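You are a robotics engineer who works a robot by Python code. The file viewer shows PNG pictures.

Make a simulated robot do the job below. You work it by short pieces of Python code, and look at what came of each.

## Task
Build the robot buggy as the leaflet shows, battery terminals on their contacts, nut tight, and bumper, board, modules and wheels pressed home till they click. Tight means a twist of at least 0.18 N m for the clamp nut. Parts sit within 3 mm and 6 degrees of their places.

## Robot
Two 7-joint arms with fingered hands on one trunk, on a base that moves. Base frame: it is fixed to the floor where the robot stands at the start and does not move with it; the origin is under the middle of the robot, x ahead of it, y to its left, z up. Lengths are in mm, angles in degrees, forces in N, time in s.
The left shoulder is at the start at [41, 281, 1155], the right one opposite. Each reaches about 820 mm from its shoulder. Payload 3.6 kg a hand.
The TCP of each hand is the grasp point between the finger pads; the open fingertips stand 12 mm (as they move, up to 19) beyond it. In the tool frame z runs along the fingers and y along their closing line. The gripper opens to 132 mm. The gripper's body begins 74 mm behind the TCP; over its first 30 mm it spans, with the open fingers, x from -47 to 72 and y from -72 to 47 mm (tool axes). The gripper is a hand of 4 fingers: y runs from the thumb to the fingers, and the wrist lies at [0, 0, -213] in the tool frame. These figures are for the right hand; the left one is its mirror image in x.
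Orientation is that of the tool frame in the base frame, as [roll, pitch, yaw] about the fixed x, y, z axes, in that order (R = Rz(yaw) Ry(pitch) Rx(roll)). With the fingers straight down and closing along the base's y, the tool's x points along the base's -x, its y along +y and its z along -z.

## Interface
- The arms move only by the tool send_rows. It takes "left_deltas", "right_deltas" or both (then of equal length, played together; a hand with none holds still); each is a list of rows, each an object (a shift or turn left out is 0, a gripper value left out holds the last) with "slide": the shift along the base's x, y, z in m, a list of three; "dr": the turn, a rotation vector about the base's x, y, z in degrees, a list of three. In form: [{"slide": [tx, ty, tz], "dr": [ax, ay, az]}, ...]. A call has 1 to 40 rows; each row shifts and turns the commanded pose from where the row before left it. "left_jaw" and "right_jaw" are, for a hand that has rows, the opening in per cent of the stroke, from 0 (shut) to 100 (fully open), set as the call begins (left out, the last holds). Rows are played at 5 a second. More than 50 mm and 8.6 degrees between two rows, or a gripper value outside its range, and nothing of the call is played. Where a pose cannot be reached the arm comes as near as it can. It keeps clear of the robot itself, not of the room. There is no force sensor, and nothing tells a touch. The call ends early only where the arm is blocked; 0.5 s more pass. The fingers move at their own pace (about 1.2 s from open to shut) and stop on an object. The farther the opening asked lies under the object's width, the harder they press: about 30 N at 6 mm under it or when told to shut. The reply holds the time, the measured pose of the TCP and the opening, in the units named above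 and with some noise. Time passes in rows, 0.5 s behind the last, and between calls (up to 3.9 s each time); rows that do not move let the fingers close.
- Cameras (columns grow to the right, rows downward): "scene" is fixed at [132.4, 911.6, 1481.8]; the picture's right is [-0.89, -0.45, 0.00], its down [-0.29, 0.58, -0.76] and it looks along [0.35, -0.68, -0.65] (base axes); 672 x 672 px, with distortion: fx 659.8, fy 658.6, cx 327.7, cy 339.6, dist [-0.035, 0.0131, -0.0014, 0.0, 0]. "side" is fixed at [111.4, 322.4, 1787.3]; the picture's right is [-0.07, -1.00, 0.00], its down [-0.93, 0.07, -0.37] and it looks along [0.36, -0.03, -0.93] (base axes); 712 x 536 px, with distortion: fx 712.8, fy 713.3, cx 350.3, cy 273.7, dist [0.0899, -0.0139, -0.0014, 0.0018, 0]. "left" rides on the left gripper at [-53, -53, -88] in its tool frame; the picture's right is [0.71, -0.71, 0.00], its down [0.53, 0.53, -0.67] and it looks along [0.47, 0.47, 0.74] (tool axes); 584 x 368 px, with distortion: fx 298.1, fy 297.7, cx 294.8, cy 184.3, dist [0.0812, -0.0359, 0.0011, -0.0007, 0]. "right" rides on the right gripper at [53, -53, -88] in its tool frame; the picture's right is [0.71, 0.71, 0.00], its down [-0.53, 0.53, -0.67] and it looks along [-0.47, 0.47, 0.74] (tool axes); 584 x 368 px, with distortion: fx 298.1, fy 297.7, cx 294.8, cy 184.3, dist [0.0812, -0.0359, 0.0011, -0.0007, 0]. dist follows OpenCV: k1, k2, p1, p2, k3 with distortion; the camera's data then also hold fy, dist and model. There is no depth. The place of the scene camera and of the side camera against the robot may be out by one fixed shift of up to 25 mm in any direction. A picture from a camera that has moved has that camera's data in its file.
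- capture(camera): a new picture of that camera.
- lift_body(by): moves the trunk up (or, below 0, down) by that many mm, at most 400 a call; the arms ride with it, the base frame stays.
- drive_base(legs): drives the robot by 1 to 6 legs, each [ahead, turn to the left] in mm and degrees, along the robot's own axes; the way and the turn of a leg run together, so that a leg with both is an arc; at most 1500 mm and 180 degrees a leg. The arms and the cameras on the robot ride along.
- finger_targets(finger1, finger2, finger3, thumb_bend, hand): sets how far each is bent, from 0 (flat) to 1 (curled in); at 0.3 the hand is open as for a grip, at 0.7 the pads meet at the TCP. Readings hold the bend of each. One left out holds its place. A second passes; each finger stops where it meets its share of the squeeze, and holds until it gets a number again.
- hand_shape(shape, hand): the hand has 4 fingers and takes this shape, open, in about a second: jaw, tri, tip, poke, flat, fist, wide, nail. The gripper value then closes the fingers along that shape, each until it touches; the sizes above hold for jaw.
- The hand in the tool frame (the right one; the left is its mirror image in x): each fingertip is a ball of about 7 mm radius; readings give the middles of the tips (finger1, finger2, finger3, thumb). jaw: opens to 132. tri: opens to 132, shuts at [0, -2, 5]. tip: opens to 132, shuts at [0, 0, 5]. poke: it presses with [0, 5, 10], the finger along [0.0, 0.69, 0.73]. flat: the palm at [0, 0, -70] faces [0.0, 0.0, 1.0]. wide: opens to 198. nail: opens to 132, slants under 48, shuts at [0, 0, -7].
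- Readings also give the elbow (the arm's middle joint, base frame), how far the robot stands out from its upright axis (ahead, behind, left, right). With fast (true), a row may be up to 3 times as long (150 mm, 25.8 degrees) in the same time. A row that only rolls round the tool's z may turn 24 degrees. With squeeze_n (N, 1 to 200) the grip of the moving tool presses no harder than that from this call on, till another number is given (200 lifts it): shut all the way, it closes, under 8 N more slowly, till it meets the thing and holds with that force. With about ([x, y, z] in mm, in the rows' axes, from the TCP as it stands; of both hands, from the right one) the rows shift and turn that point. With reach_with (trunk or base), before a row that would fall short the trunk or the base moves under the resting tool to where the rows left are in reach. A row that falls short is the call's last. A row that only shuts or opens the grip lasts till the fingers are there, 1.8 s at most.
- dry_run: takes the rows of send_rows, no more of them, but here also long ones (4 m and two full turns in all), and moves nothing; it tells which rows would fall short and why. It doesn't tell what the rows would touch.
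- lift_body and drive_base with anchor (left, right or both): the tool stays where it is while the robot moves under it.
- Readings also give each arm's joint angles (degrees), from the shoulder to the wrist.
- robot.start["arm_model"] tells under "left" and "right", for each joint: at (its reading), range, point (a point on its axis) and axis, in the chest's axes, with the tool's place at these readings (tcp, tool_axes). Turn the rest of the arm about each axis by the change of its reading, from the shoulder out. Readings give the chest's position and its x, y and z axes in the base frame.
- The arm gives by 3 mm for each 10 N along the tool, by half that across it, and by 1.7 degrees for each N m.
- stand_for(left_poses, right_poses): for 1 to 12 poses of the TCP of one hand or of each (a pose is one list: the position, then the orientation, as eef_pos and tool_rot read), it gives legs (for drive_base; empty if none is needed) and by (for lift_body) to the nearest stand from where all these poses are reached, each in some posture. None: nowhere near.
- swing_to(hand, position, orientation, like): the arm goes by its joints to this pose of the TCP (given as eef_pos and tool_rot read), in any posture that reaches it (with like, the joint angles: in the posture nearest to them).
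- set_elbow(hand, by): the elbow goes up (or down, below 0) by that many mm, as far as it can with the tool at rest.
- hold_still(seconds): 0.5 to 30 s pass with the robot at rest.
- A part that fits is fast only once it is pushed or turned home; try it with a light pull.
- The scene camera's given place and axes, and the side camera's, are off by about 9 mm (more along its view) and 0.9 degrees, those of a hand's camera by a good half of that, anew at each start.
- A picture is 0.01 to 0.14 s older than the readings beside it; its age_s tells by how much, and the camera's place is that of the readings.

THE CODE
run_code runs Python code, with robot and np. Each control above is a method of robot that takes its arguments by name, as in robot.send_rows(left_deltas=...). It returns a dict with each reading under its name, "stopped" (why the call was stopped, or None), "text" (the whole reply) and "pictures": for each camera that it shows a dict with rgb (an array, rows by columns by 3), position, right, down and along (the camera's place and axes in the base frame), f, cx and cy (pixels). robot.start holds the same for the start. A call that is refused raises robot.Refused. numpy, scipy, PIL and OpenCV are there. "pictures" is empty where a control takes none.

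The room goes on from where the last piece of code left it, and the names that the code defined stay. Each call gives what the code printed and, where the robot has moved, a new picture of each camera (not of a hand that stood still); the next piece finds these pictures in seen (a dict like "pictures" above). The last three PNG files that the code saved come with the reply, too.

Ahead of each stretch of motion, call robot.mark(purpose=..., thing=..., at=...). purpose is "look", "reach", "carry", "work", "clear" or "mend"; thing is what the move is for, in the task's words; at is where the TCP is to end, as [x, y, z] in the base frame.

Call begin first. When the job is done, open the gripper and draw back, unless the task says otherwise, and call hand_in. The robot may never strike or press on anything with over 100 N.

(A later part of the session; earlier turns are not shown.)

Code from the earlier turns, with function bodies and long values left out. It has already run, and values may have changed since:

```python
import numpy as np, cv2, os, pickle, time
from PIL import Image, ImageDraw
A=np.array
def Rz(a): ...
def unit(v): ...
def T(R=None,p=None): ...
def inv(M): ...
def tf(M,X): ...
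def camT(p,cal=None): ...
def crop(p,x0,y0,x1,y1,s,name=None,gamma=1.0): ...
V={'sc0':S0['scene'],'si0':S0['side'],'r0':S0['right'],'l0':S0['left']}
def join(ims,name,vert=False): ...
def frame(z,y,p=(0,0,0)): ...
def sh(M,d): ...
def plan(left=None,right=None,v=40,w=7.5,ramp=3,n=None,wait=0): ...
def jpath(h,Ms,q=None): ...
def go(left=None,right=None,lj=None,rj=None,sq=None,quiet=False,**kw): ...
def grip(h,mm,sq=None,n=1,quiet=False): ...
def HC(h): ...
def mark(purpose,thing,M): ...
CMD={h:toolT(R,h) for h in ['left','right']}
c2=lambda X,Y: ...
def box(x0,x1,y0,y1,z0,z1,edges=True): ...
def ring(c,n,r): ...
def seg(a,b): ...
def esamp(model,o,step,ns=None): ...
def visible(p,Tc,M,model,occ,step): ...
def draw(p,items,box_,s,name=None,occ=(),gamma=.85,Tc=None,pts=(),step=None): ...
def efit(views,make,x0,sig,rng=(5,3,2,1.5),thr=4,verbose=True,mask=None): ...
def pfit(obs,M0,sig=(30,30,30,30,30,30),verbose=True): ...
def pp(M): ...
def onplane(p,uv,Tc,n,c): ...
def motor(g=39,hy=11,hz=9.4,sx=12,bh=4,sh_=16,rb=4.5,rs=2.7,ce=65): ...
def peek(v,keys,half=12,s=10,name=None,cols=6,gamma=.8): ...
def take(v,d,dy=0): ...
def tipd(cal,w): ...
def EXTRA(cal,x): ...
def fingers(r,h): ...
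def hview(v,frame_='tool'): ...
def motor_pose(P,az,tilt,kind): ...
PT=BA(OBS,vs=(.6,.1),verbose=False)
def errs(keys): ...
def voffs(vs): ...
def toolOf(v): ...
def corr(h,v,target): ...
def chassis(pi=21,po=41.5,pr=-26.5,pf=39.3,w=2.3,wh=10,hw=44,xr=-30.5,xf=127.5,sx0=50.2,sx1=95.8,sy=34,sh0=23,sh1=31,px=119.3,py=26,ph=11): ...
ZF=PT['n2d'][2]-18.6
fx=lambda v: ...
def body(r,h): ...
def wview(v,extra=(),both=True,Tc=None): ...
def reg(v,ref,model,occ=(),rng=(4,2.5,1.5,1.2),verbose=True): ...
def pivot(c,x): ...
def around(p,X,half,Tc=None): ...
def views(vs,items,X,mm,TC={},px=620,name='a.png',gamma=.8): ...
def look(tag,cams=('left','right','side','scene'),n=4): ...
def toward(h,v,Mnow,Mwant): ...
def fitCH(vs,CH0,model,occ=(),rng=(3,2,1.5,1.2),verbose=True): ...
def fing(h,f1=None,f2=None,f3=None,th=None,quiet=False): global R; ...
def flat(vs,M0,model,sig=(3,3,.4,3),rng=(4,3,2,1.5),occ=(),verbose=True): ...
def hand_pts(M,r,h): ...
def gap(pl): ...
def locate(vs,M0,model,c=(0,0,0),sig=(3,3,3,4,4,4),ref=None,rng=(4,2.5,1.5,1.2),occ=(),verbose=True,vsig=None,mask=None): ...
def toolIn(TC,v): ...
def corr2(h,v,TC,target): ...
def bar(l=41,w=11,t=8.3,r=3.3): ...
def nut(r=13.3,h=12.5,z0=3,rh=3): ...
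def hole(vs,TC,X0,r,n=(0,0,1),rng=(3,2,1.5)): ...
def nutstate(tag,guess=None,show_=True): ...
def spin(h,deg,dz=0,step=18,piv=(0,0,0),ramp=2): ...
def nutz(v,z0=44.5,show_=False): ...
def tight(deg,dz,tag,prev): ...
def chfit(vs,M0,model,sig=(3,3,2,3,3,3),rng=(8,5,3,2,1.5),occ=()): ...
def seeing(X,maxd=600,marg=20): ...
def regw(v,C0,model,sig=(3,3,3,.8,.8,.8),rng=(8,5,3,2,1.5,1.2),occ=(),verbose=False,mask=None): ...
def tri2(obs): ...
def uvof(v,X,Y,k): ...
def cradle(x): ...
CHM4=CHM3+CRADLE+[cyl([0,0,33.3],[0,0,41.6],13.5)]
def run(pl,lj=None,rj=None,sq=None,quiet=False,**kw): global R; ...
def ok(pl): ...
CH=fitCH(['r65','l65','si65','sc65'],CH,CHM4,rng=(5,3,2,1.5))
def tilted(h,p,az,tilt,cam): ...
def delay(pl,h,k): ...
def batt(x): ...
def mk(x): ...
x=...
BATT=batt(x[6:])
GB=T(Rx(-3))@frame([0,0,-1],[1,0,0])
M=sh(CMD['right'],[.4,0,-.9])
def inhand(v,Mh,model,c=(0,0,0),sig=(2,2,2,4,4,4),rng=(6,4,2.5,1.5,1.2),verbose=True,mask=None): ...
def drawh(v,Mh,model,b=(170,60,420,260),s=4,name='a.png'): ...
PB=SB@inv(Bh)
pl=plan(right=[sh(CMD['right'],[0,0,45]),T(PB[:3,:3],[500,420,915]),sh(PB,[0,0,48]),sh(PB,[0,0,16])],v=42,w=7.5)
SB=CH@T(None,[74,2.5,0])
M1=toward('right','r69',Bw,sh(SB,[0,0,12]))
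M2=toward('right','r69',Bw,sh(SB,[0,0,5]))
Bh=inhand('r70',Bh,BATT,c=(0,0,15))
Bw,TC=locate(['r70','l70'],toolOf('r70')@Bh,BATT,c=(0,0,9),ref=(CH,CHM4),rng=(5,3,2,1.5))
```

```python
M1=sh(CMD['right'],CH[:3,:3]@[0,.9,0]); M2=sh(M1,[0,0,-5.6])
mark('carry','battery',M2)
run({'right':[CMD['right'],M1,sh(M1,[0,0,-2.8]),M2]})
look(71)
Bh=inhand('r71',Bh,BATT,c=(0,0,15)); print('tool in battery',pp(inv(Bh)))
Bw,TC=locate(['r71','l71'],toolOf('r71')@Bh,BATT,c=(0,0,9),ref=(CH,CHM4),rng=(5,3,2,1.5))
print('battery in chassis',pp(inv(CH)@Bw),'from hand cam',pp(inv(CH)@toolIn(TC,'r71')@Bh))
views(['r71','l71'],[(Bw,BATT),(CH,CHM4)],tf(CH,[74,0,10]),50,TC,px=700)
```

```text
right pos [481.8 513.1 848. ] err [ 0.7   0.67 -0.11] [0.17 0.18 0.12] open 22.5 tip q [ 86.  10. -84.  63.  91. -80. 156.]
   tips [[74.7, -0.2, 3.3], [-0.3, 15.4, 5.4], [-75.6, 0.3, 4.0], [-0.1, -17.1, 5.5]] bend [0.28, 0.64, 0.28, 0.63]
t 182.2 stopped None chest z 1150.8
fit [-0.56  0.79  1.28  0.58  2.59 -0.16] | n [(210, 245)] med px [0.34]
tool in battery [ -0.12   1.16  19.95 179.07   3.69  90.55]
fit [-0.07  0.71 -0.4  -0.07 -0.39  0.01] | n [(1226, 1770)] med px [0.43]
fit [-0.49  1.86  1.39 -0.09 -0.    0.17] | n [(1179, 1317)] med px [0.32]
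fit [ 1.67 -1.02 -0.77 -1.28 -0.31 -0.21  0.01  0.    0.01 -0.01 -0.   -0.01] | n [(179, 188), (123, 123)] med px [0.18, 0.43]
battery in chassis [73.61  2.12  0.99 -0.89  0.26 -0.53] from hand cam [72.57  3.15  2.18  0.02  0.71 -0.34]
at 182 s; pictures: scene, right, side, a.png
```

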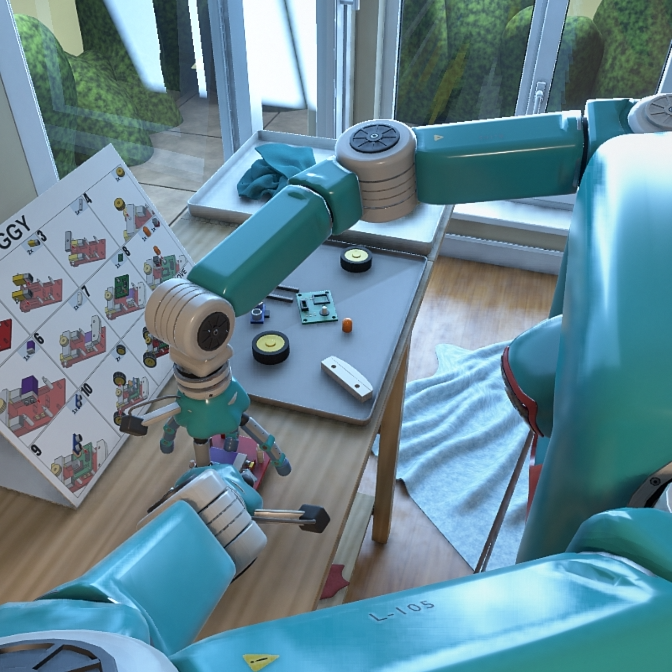

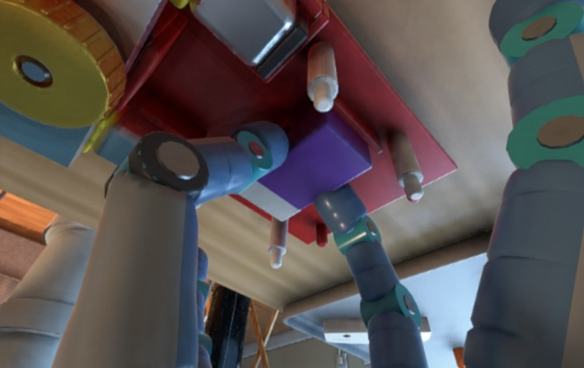

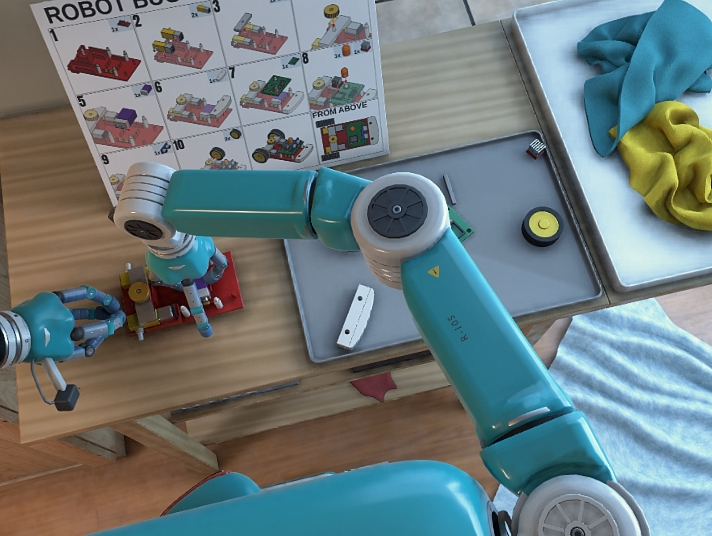

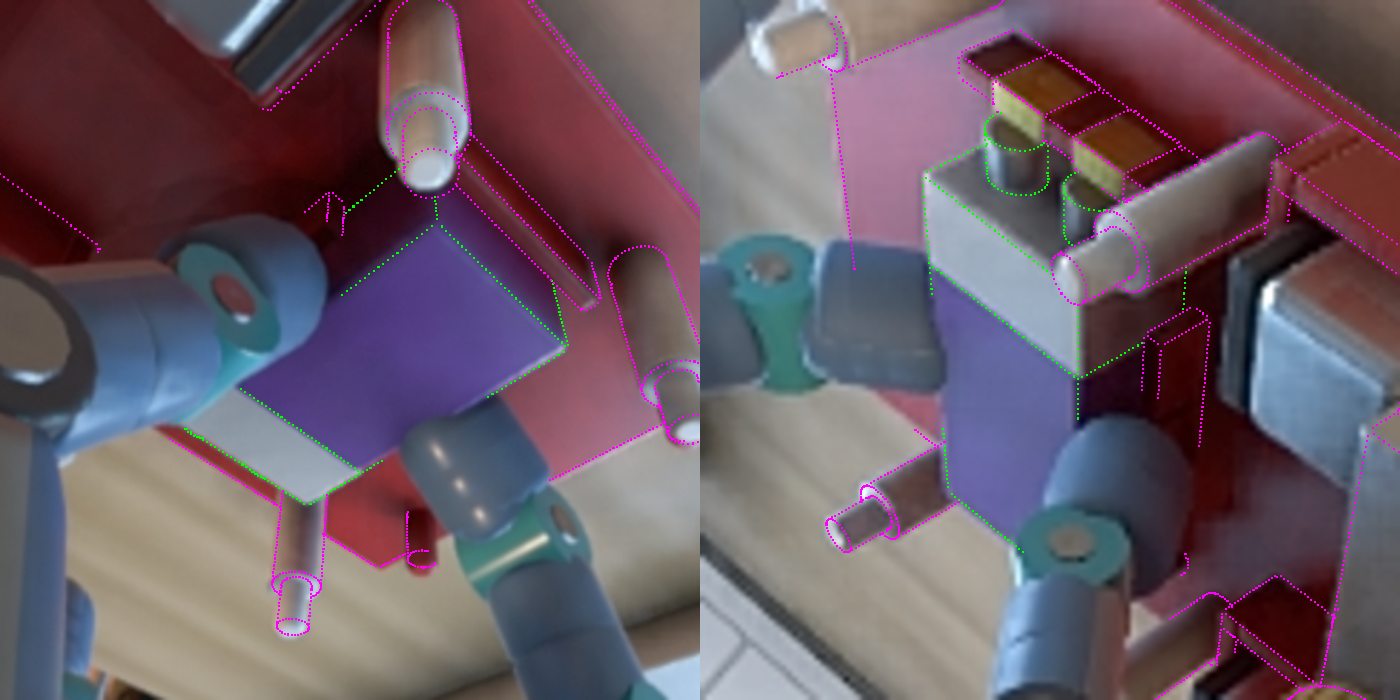

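```python
Xb=A([420,298,822.]); print(seeing(Xb,330))
ims=[]
for v in ['si66','sc66']:
    half=int(60*V[v]['f']/np.linalg.norm(camT(V[v])[:3,3]-Xb)); ims.append(crop(V[v],*around(V[v],Xb,half),350/half,gamma=1.3))
join(ims,'a.png')
join([crop(V['r65'],270,130,500,368,4,gamma=1)],'b.png')
```

```text
[('l8', 310), ('l9', 266), ('l10', 266), ('l11', 266), ('l21', 318), ('l22', 278), ('l23', 278), ('l24', 278), ('r25', 293), ('r27', 272), ('r28', 269), ('r29', 273), ('r65', 323), ('r69', 319), ('r70', 315), ('r71', 316)]
at 182 s; pictures: a.png, b.png
```

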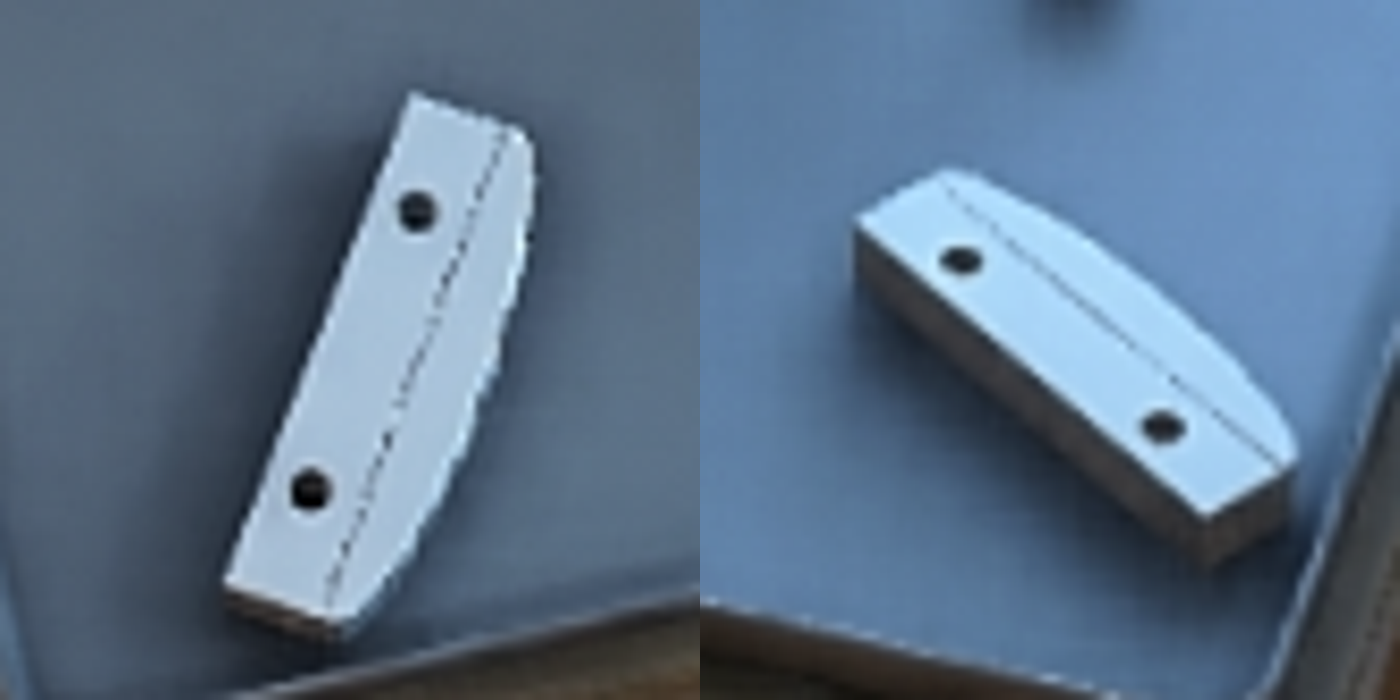

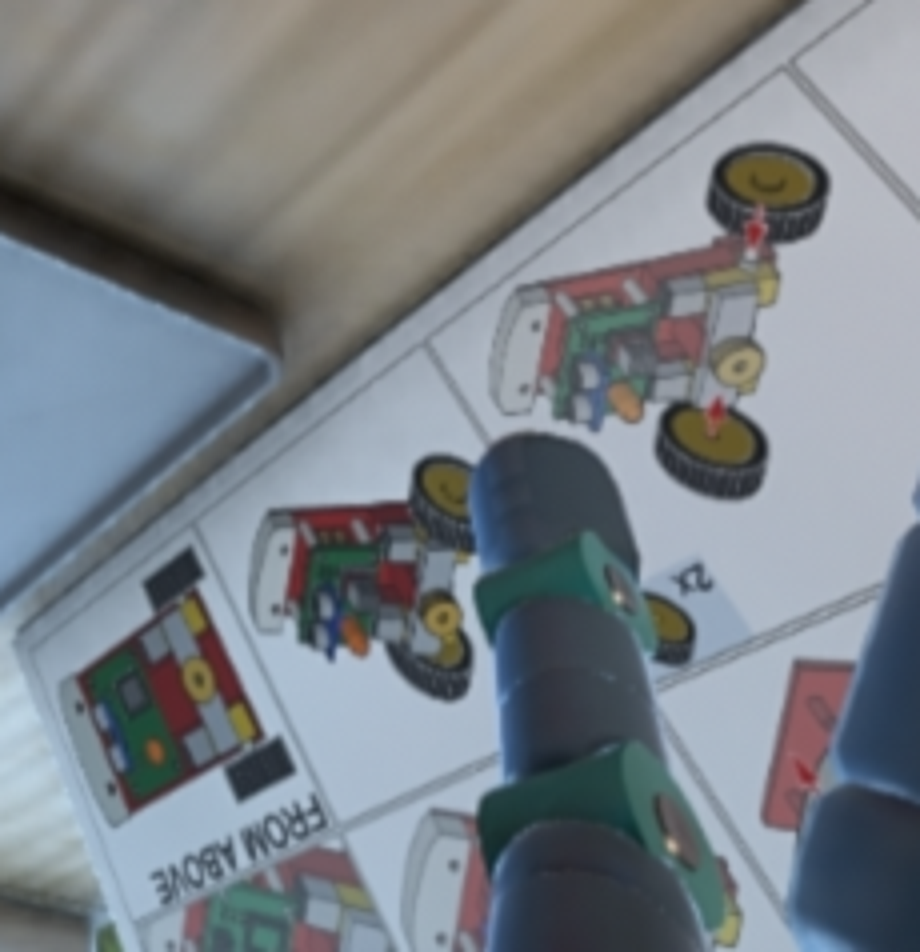

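```python
def bump(x):
    xb,xf,w,H,hs,hr,xn,xe,pw=x
    m=[box(xb,xf,-w,w,0,H),ring([0,hs,H],[0,0,1],hr),ring([0,-hs,H],[0,0,1],hr)]
    ys=np.linspace(-w+1,w-1,9); xs=xe+(xn-xe)*(1-np.abs(ys/(w-1))**pw)
    for z in (0,H):
        for i in range(8): m.append(seg([xs[i],ys[i],z],[xs[i+1],ys[i+1],z]))
    for i in range(8): m.append(box(xf,min(xs[i],xs[i+1])-.3,ys[i],ys[i+1],0,H,False))
    return m
a,b=PT['bump1'],PT['bump2']; d=unit(a-b); BU=T(Rz(np.degrees(np.arctan2(d[1],d[0]))-90),[*((a+b)/2)[:2],ZF]); print(pp(BU))
vs=['si66','si65','sc66','sc67' if 'sc67' in V else 'sc0','r69','l9','l22','r28']
def mk(x):
    M=BU@T(Rz(x[2]),[x[0],x[1],0]); m=bump(x[3:12]); return [(M,m)]*4+[(sh(M,x[12+3*i:15+3*i]),m) for i in range(4)]
x=efit([wview(v) for v in vs],mk,[0,0,0,-6.5,12,46,13,26.1,3.2,23,15,2]+[0]*12,[2,2,3,1,2,2,2,.1,.4,3,3,.3]+[.4]*12,rng=(3,2,1.5,1.2))
BU=BU@T(Rz(x[2]),[x[0],x[1],0]); XU=x[3:12].copy(); BUMP=bump(XU); print(pp(BU))
TC={v:sh(camT(V[v]),-x[12+3*i:15+3*i]) for i,v in enumerate(vs[4:])}
views(['si66','sc66','r69'],[(BU,BUMP)],tf(BU,[8,0,6]),60,TC,px=470,gamma=1.2)
views(['l9','l22','r28'],[(BU,BUMP)],tf(BU,[8,0,6]),60,TC,px=470,gamma=1.2,name='b.png')
```

```text
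[ 420.09  298.2   813.06    0.      0.   -114.61]
Traceback (most recent call last):
  File "code122", line 13, in <module>
    x=efit([wview(v) for v in vs],mk,[0,0,0,-6.5,12,46,13,26.1,3.2,23,15,2]+[0]*12,[2,2,3,1,2,2,2,.1,.4,3,3,.3]+[.4]*12,rng=(3,2,1.5,1.2))
            ~~~~~^^^
KeyError: 'R'
at 182 s; pictures: none, as the robot has not moved
```

```python
vs=['si66','si65','sc66','sc69','r69','l9','l22','r28']
x=efit([wview(v) for v in vs],mk,[0,0,0,-6.5,12,46,13,26.1,3.2,23,15,2]+[0]*12,[2,2,3,1,2,2,2,.1,.4,3,3,.3]+[.4]*12,rng=(3,2,1.5,1.2))
BU=BU@T(Rz(x[2]),[x[0],x[1],0]); XU=x[3:12].copy(); BUMP=bump(XU); print(pp(BU))
TC={v:sh(camT(V[v]),-x[12+3*i:15+3*i]) for i,v in enumerate(vs[4:])}
views(['si66','sc66','r69'],[(BU,BUMP)],tf(BU,[8,0,6]),60,TC,px=470,gamma=1.2)
views(['l9','l22','r28'],[(BU,BUMP)],tf(BU,[8,0,6]),60,TC,px=470,gamma=1.2,name='b.png')
```

```text
fit [ 0.5   0.18 -0.05 -8.04 10.16 46.08 12.41 26.09  3.23 21.   14.21  2.45  0.12 -0.    0.01 -0.31 -0.64  0.27 -1.43  0.69  0.42  0.   -0.   -0.17] | n [(161, 165), (153, 165), (167, 167), (167, 167), (77, 85), (84, 84), (120, 122), (15, 21)] med px [0.14, 0.14, 0.1, 0.1, 0.21, 0.12, 0.11, 0.28]
[ 420.04  297.67  813.06    0.      0.   -114.66]
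at 182 s; pictures: a.png, b.png
```

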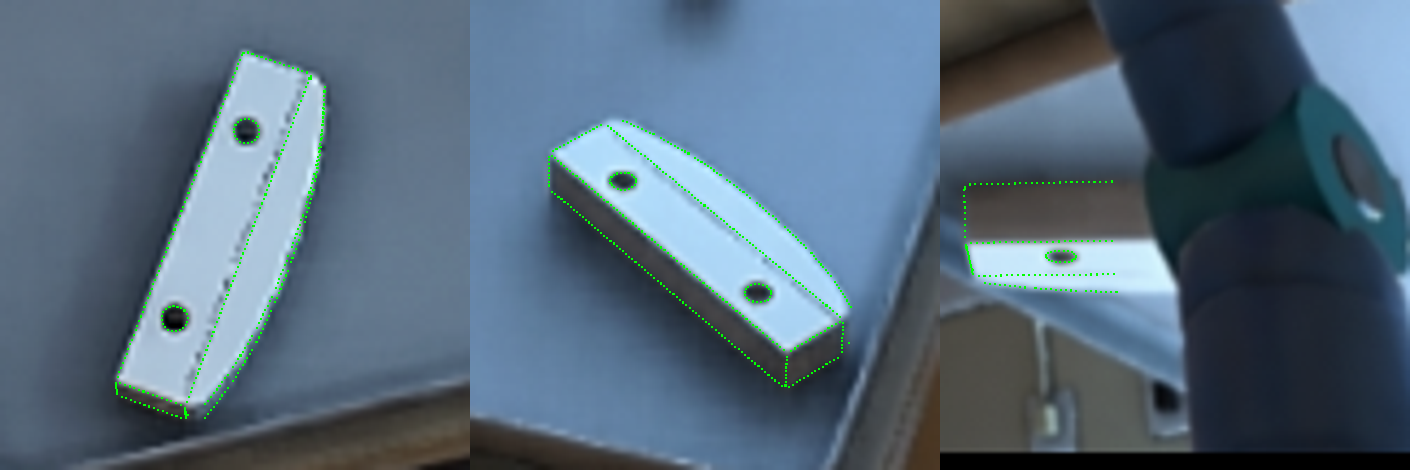

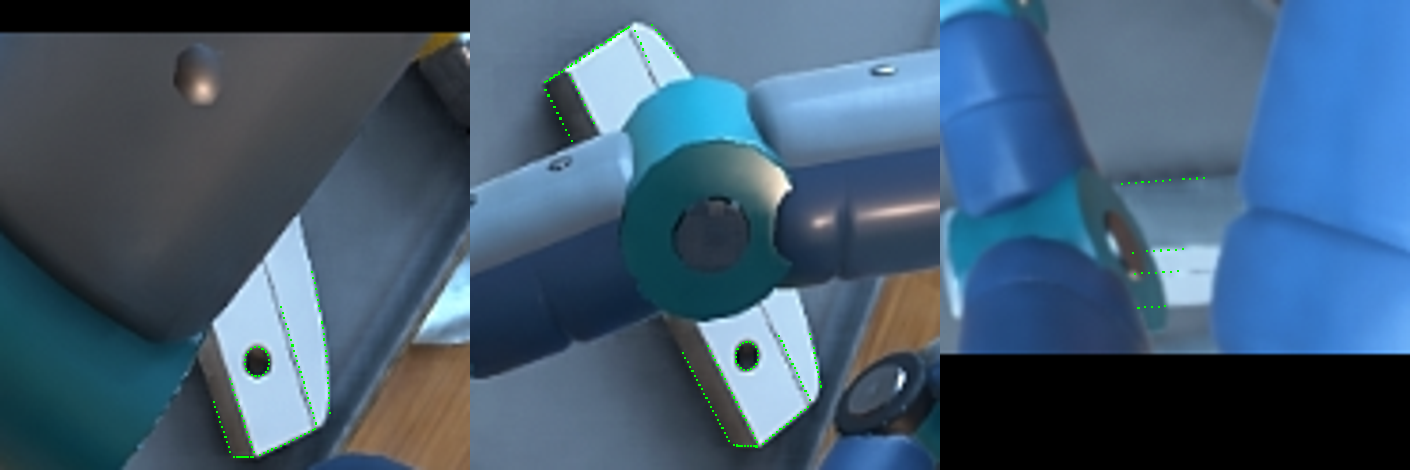

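```python
Xb=A([537,160,818.]); L_=seeing(Xb,420); print(L_)
L_=sorted(L_,key=lambda a:a[1]); ims=[]
for v,_ in L_[:8]:
    half=int(62*V[v]['f']/np.linalg.norm(camT(V[v])[:3,3]-Xb)); im=crop(V[v],*around(V[v],Xb,half),175/half,gamma=.8); ImageDraw.Draw(im).text((4,4),v); ims.append(im)
join(ims[:4],'t1.png'); join(ims[4:],'t2.png'); join([Image.open('t1.png'),Image.open('t2.png')],'a.png',vert=True); os.remove('t1.png'); os.remove('t2.png')
ims=[]
for v in ['si66','sc66']:
    half=int(65*V[v]['f']/np.linalg.norm(camT(V[v])[:3,3]-Xb)); ims.append(crop(V[v],*around(V[v],Xb,half),350/half,gamma=.9))
join(ims,'b.png')
pl=plan(right=[sh(CMD['right'],[0,0,50]),BU@frame([0,0,-1],[1,0,0],[6.5,0,60]),BU@frame([0,0,-1],[1,0,0],[6.5,0,14])]); print(jpath('right',pl['right'])[::2].round(0))
```

```text
[('r3', 274), ('r4', 271), ('r7', 205), ('r12', 203), ('r25', 243), ('r27', 218), ('r28', 215), ('r29', 221)]
[[  86.   10.  -84.   63.   91.  -79.  157.    0.]
 [  89.   11.  -82.   65.   93.  -82.  158.    0.]
 [  97.   24.  -95.   84.  102.  -71.  171.    0.]
 [ 123.   23. -133.  102.  133.  -35.  171.    0.]
 [ 129.   25. -146.  114.  141.  -21.  171.    8.]
 [ 121.   27. -146.  111.  138.  -21.  171.   25.]]
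at 182 s; pictures: a.png, b.png
```

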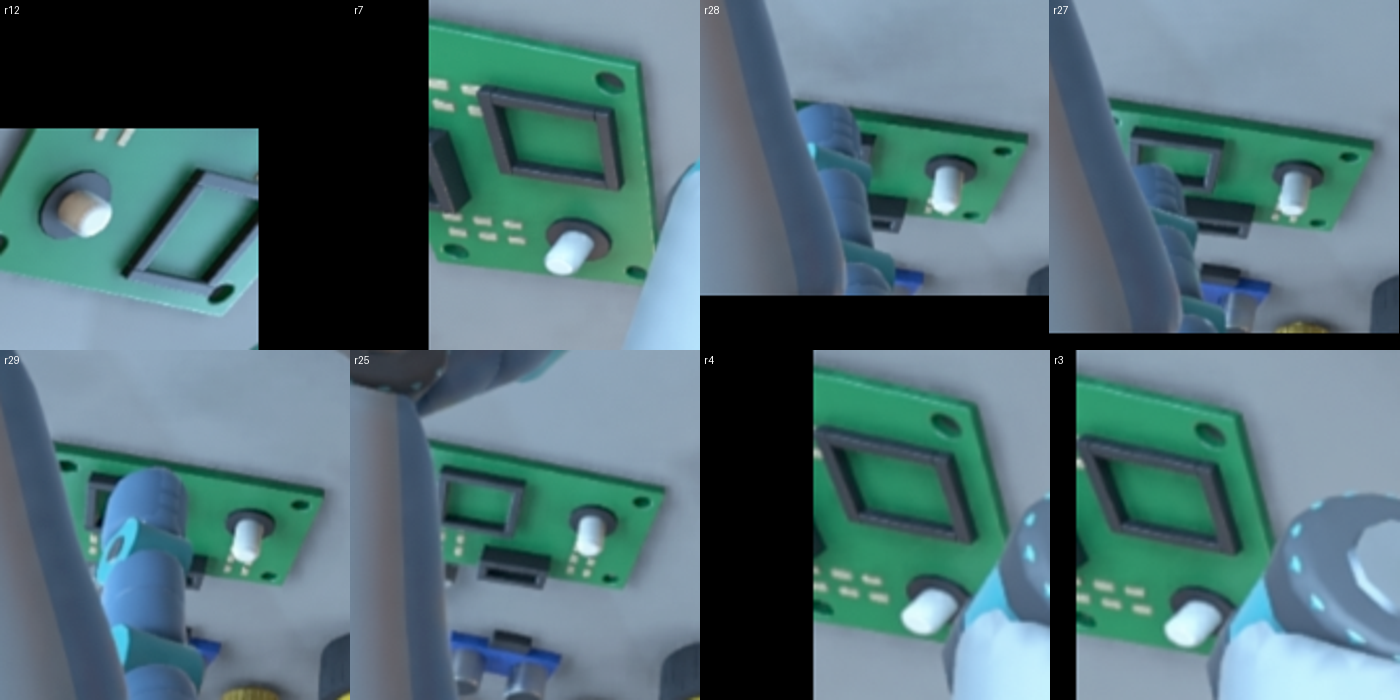

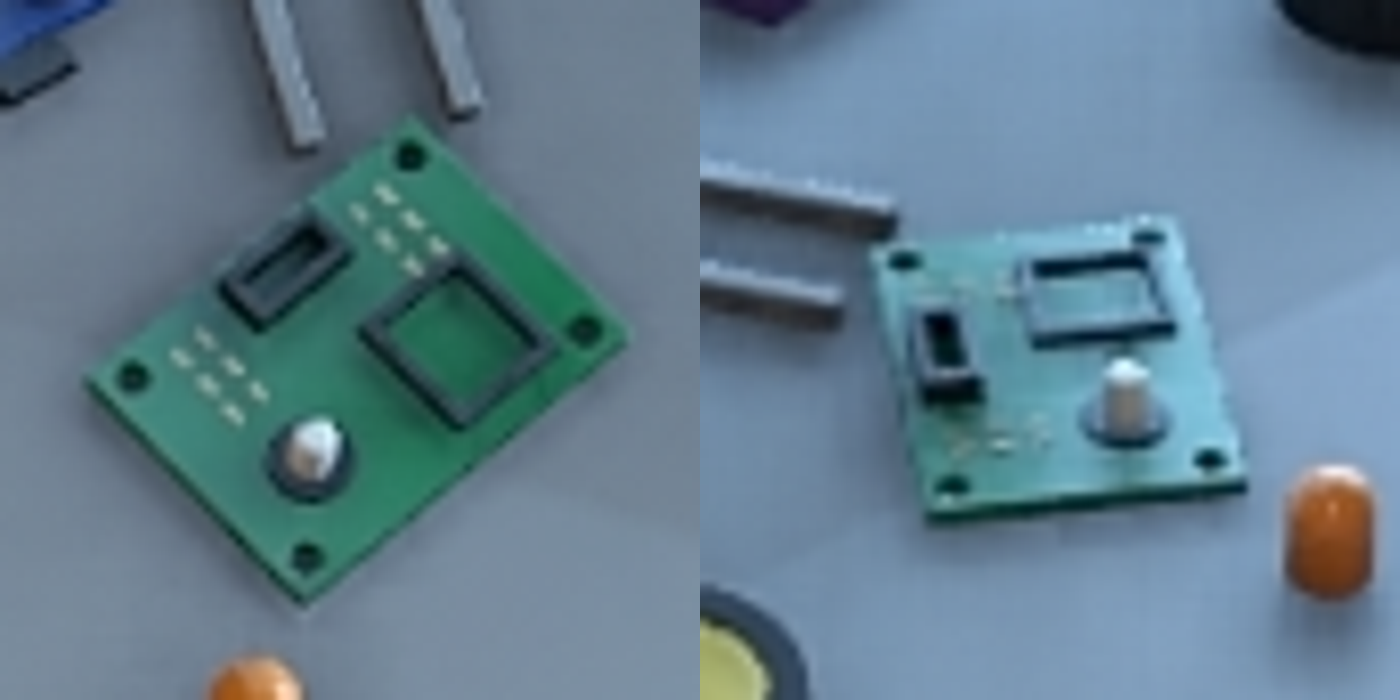

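```python
GU=frame([0,0,-1],[-1,0,0],[6.5,0,14.3]); G=BU@GU; HOV=sh(G,[0,0,45]); print(pp(G))
c0=CMD['right']; up=sh(c0,[0,0,42])
mid=T(Rz(20)@c0[:3,:3],[478,455,905])
pl=plan(right=[up,mid,HOV],v=40,w=8)
pl['right']=[c0]+pl['right']
gap(pl); print(jpath('right',pl['right'])[::4].round(0)); ok(pl)
```

```text
[417.33 291.76 827.36 180.     0.   155.34]
hand gap [ 48.  48.  49.  49.  58.  73.  75.  70.  71.  76.  77.  83.  95. 111. 130. 147. 160. 172. 187. 203. 220. 229. 235. 237.]
lowest L [894. 894. 894. 894. 894. 894. 894. 894. 894. 894. 894. 894. 894. 894. 894. 894. 894. 894. 894. 894. 894. 894. 894. 894.]
lowest R [824. 824. 834. 856. 870. 876. 881. 879. 877. 875. 874. 872. 870. 868. 866. 865. 863. 861. 859. 857. 855. 853. 852. 852.]
[[ 86.  10. -84.  63.  91. -79. 157.   0.]
 [ 90.  15. -82.  70.  93. -83. 154.   0.]
 [ 88.  27. -82.  88.  91. -83. 128.   0.]
 [ 86.  35. -83.  99.  89. -81. 100.   0.]
 [ 84.  43. -85. 109.  86. -79.  71.   0.]
 [ 82.  51. -87. 117.  84. -75.  40.   0.]]
DRY: ['every row is in reach']
at 182 s; pictures: scene, side
```

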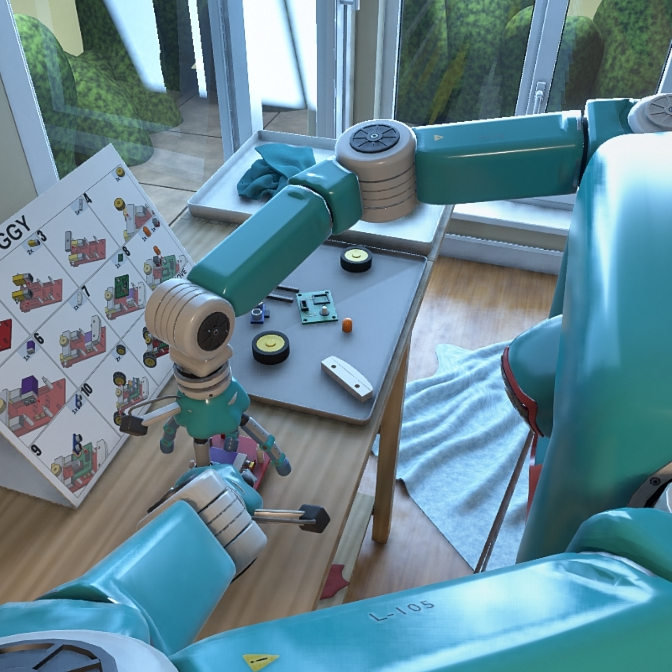

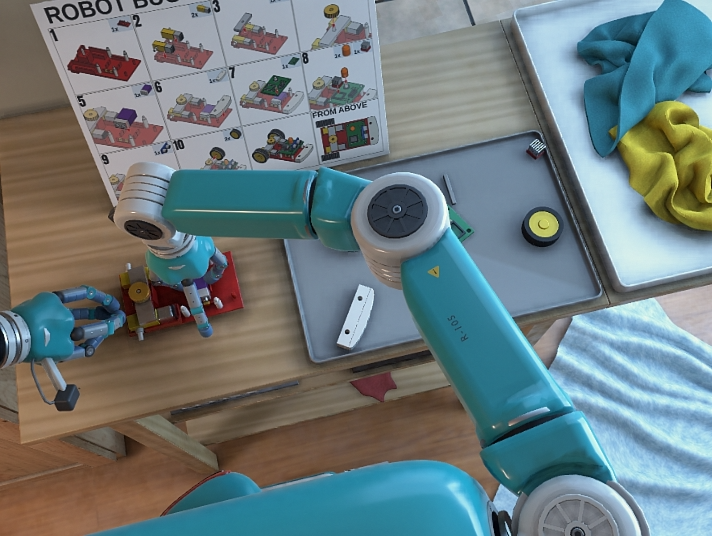

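```python
mark('clear','battery',up)
grip('right',40)
look(72)
Bw,TC=locate(['r72','l72'],CH@T(None,[74,2.3,0.3]),BATT,c=(0,0,9),ref=(CH,CHM4),rng=(5,3,2,1.5))
print('battery in chassis',pp(inv(CH)@Bw))
views(['r72','l72'],[(Bw,BATT),(CH,CHM4)],tf(CH,[74,0,10]),50,TC,px=700)
```

```text
right pos [481.1 512.9 847.3] err [-0.    0.47 -0.81] [0.27 0.2  0.12] open 40.2 tip q [ 86.  10. -84.  63.  91. -79. 156.]
   tips [[95.0, -0.6, -8.0], [0.0, 27.5, 4.8], [-96.8, 0.3, -9.4], [0.3, -26.2, 5.0]] bend [0.07, 0.58, 0.06, 0.58]
t 183.6 stopped None chest z 1150.7
fit [-1.33 -0.07 -0.25 -0.16 -0.28 -0.13] | n [(1305, 1938)] med px [0.42]
fit [-0.6   1.93  1.38 -0.09 -0.    0.18] | n [(1173, 1315)] med px [0.3]
fit [-0.68 -0.3  -1.06 -1.26 -0.28 -0.69  0.02 -0.    0.02 -0.02  0.   -0.02] | n [(239, 261), (135, 136)] med px [0.34, 0.22]
battery in chassis [73.36  1.8  -0.76 -1.26 -0.29 -0.68]
at 184 s; pictures: scene, right, side, a.png
```

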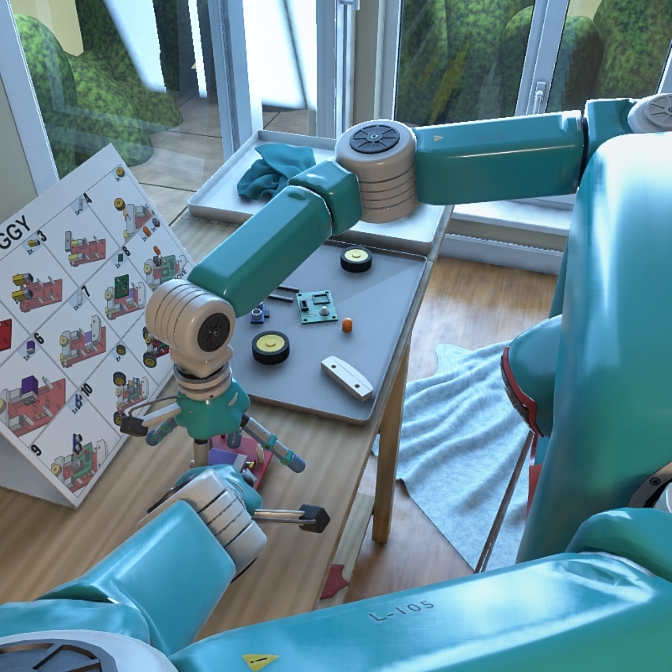

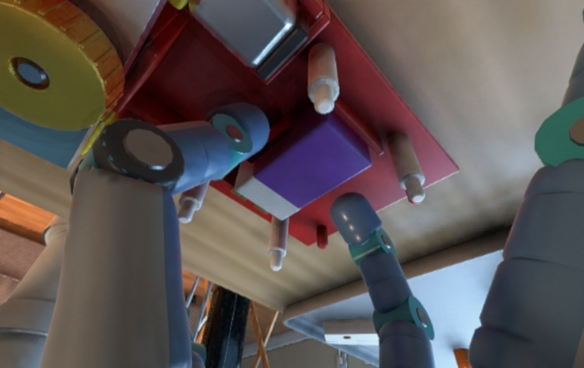

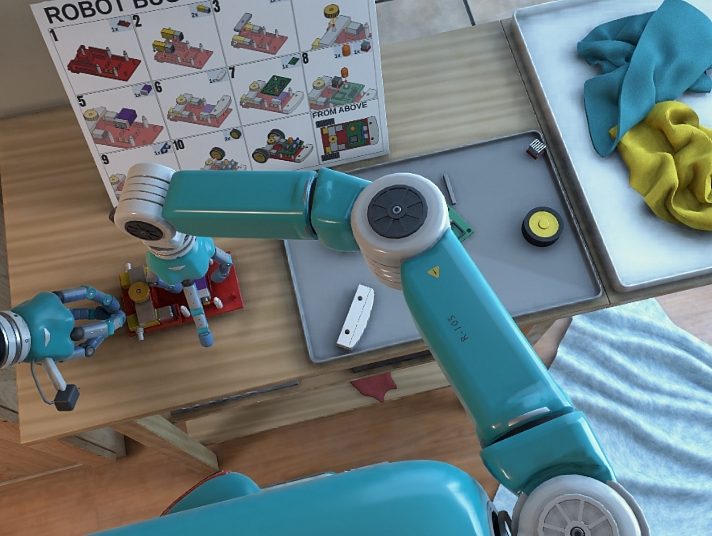

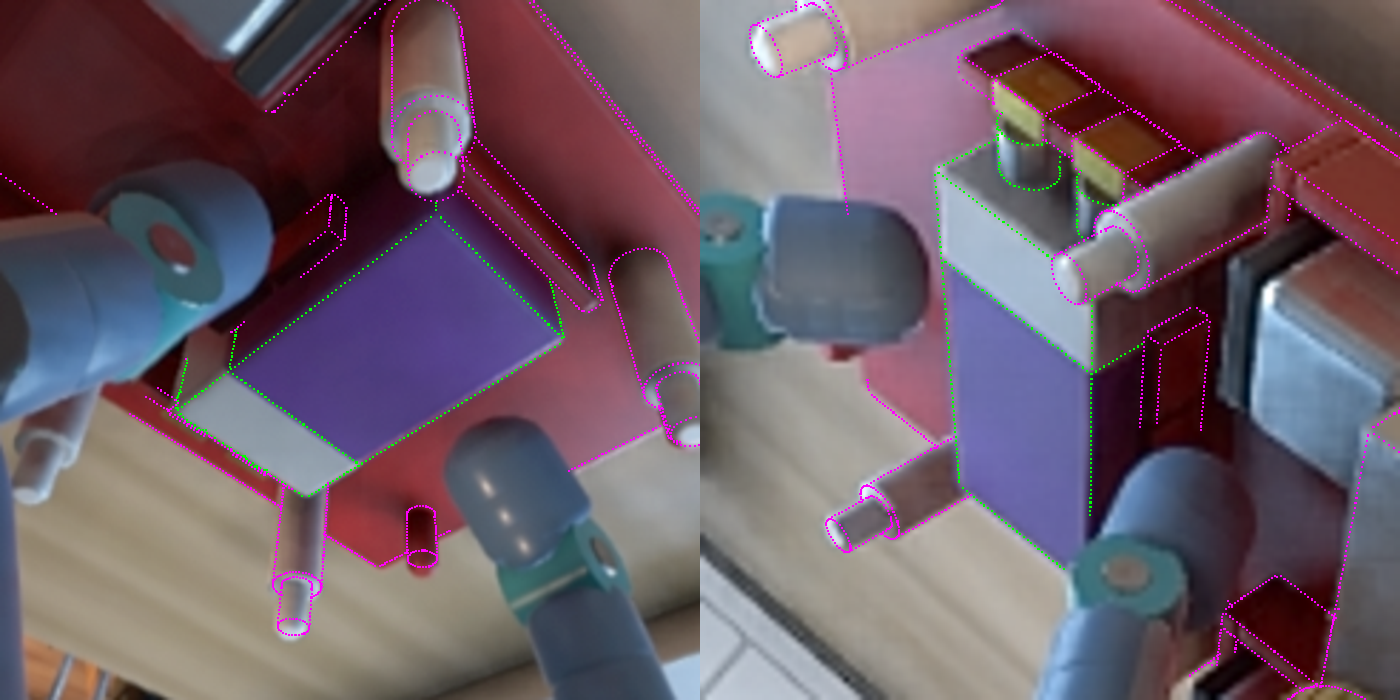

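```python
pl['right']=pl['right'][1:]
mark('reach','bumper',HOV)
run(pl,rj=40)
look(73)
CHM5=CHM4+[box(61,87,-21.5,25.8,0,17.4)]
CH=fitCH(['l73','si73','sc73'],CH,CHM5,rng=(3,2,1.5)); print(pp(CH))
Tc=reg('r73',BU,BUMP,rng=(6,4,2.5,1.5)); TC={'r73':Tc}; print('tool in bumper',pp(inv(BU)@toolIn(TC,'r73')),pp(inv(BU)@CMD['right']))
draw(V['r73'],[(BU,BUMP)],(170,0,440,230),4,'a.png',Tc=Tc,occ=wview('r73',Tc=Tc)[2][:1],gamma=1.1)
```

```text
right pos [417.5 292.9 870.6] err [ 0.17  1.14 -1.76] [-0.13 -0.05 -0.14] open 40.2 tip q [ 81.  54. -87. 121.  82. -74.  27.]
   tips [[96.2, 0.0, -8.5], [0.0, 27.5, 4.8], [-96.8, 0.3, -9.4], [0.3, -26.2, 5.0]] bend [0.05, 0.58, 0.05, 0.58]
t 188.4 stopped None chest z 1150.5
fit [-1.15  1.01  0.  ] | n [(1526, 1639), (1181, 1222), (294, 299)] med px [0.48, 0.49, 0.46]
[464.6  584.84 825.49   0.     0.   -79.29]
fit [-1.64  0.34  1.37 -0.   -0.04 -0.  ] | n [(350, 352)] med px [0.22]
tool in bumper [   6.75   -0.21   56.03 -179.87   -0.07  -90.12] [  6.5   0.   59.3 180.    0.  -90. ]
at 188 s; pictures: scene, right, side, a.png
```

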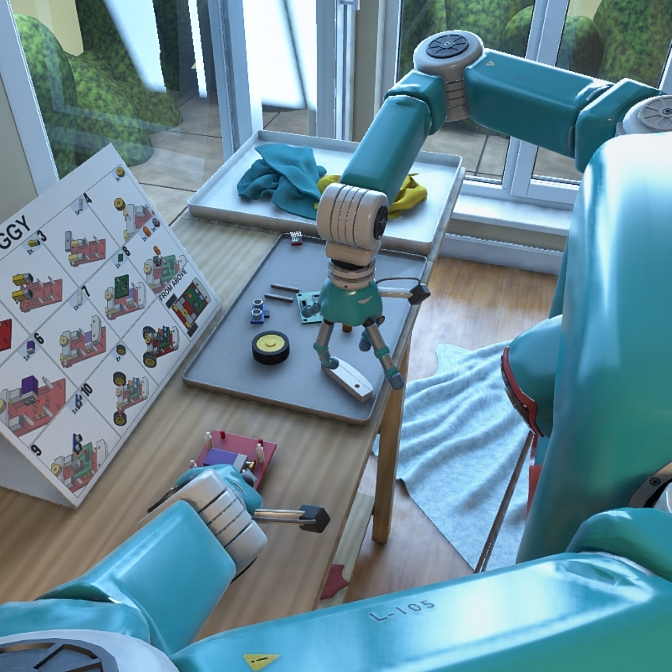

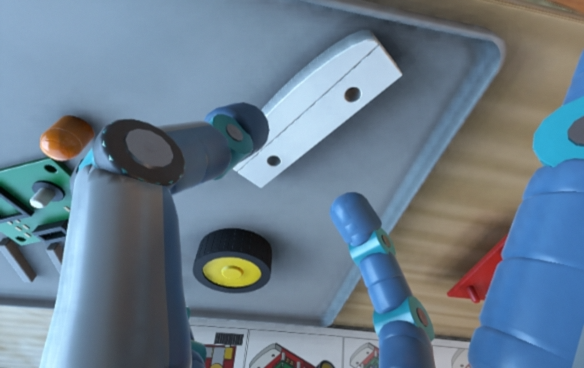

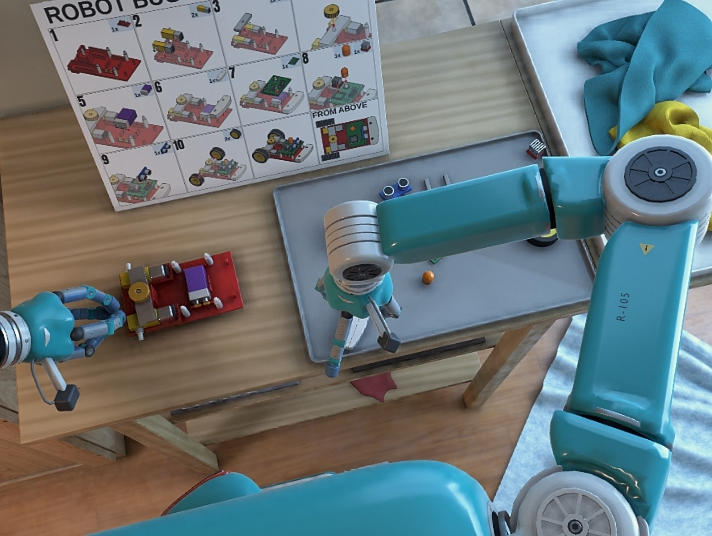

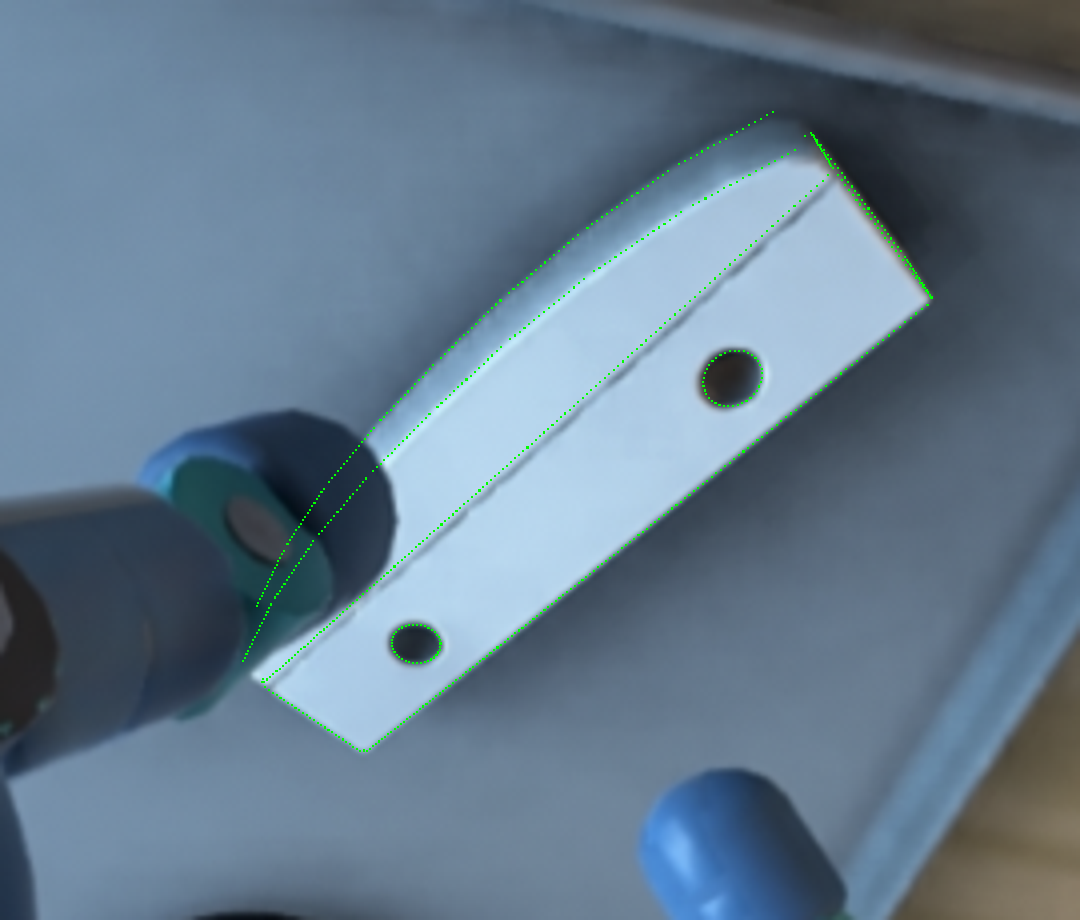

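```python
M=sh(CMD['right'],[0,0,-41.0])
mark('reach','bumper',M)
go(right=M,v=16,quiet=True)
look(74,('right',))
Tc=reg('r74',BU,BUMP,rng=(6,4,2.5,1.5)); Gn=inv(BU)@Tc@inv(HC('right')); print('tool in bumper',pp(Gn))
if 13.3<Gn[2,3]<16.5:
    grip('right',0,sq=22)
    look(75,('right',))
    Uh=inhand('r75',inv(Gn),BUMP,c=(6,0,10)); print(pp(inv(Uh)))
    drawh('r75',Uh,BUMP,(190,40,460,270))
```

```text
fit [ 1.23  0.68  1.39 -0.01 -0.07  0.06] | n [(547, 564)] med px [0.31]
tool in bumper [   7.36    0.62   13.96 -179.87    0.06  -90.23]
right pos [418.1 292.4 828.6] err [ 0.77  0.64 -2.76] [-0.13 -0.05 -0.24] open 26.3 tip q [ 78.  51. -91. 118.  77. -71.  28.]
   tips [[85.8, -0.2, -0.8], [-0.2, 19.0, 4.6], [-85.6, 0.0, -1.2], [-0.8, -15.7, 3.9]] bend [0.17, 0.63, 0.16, 0.63]
t 191.2 stopped None chest z 1150.2
fit [-1.18 -0.07  1.21  0.35 -2.65 -0.46] | n [(423, 452)] med px [0.16]
[  8.65   0.72  12.62 177.48  -0.29 -89.77]
at 191 s; pictures: scene, right, side, a.png
```

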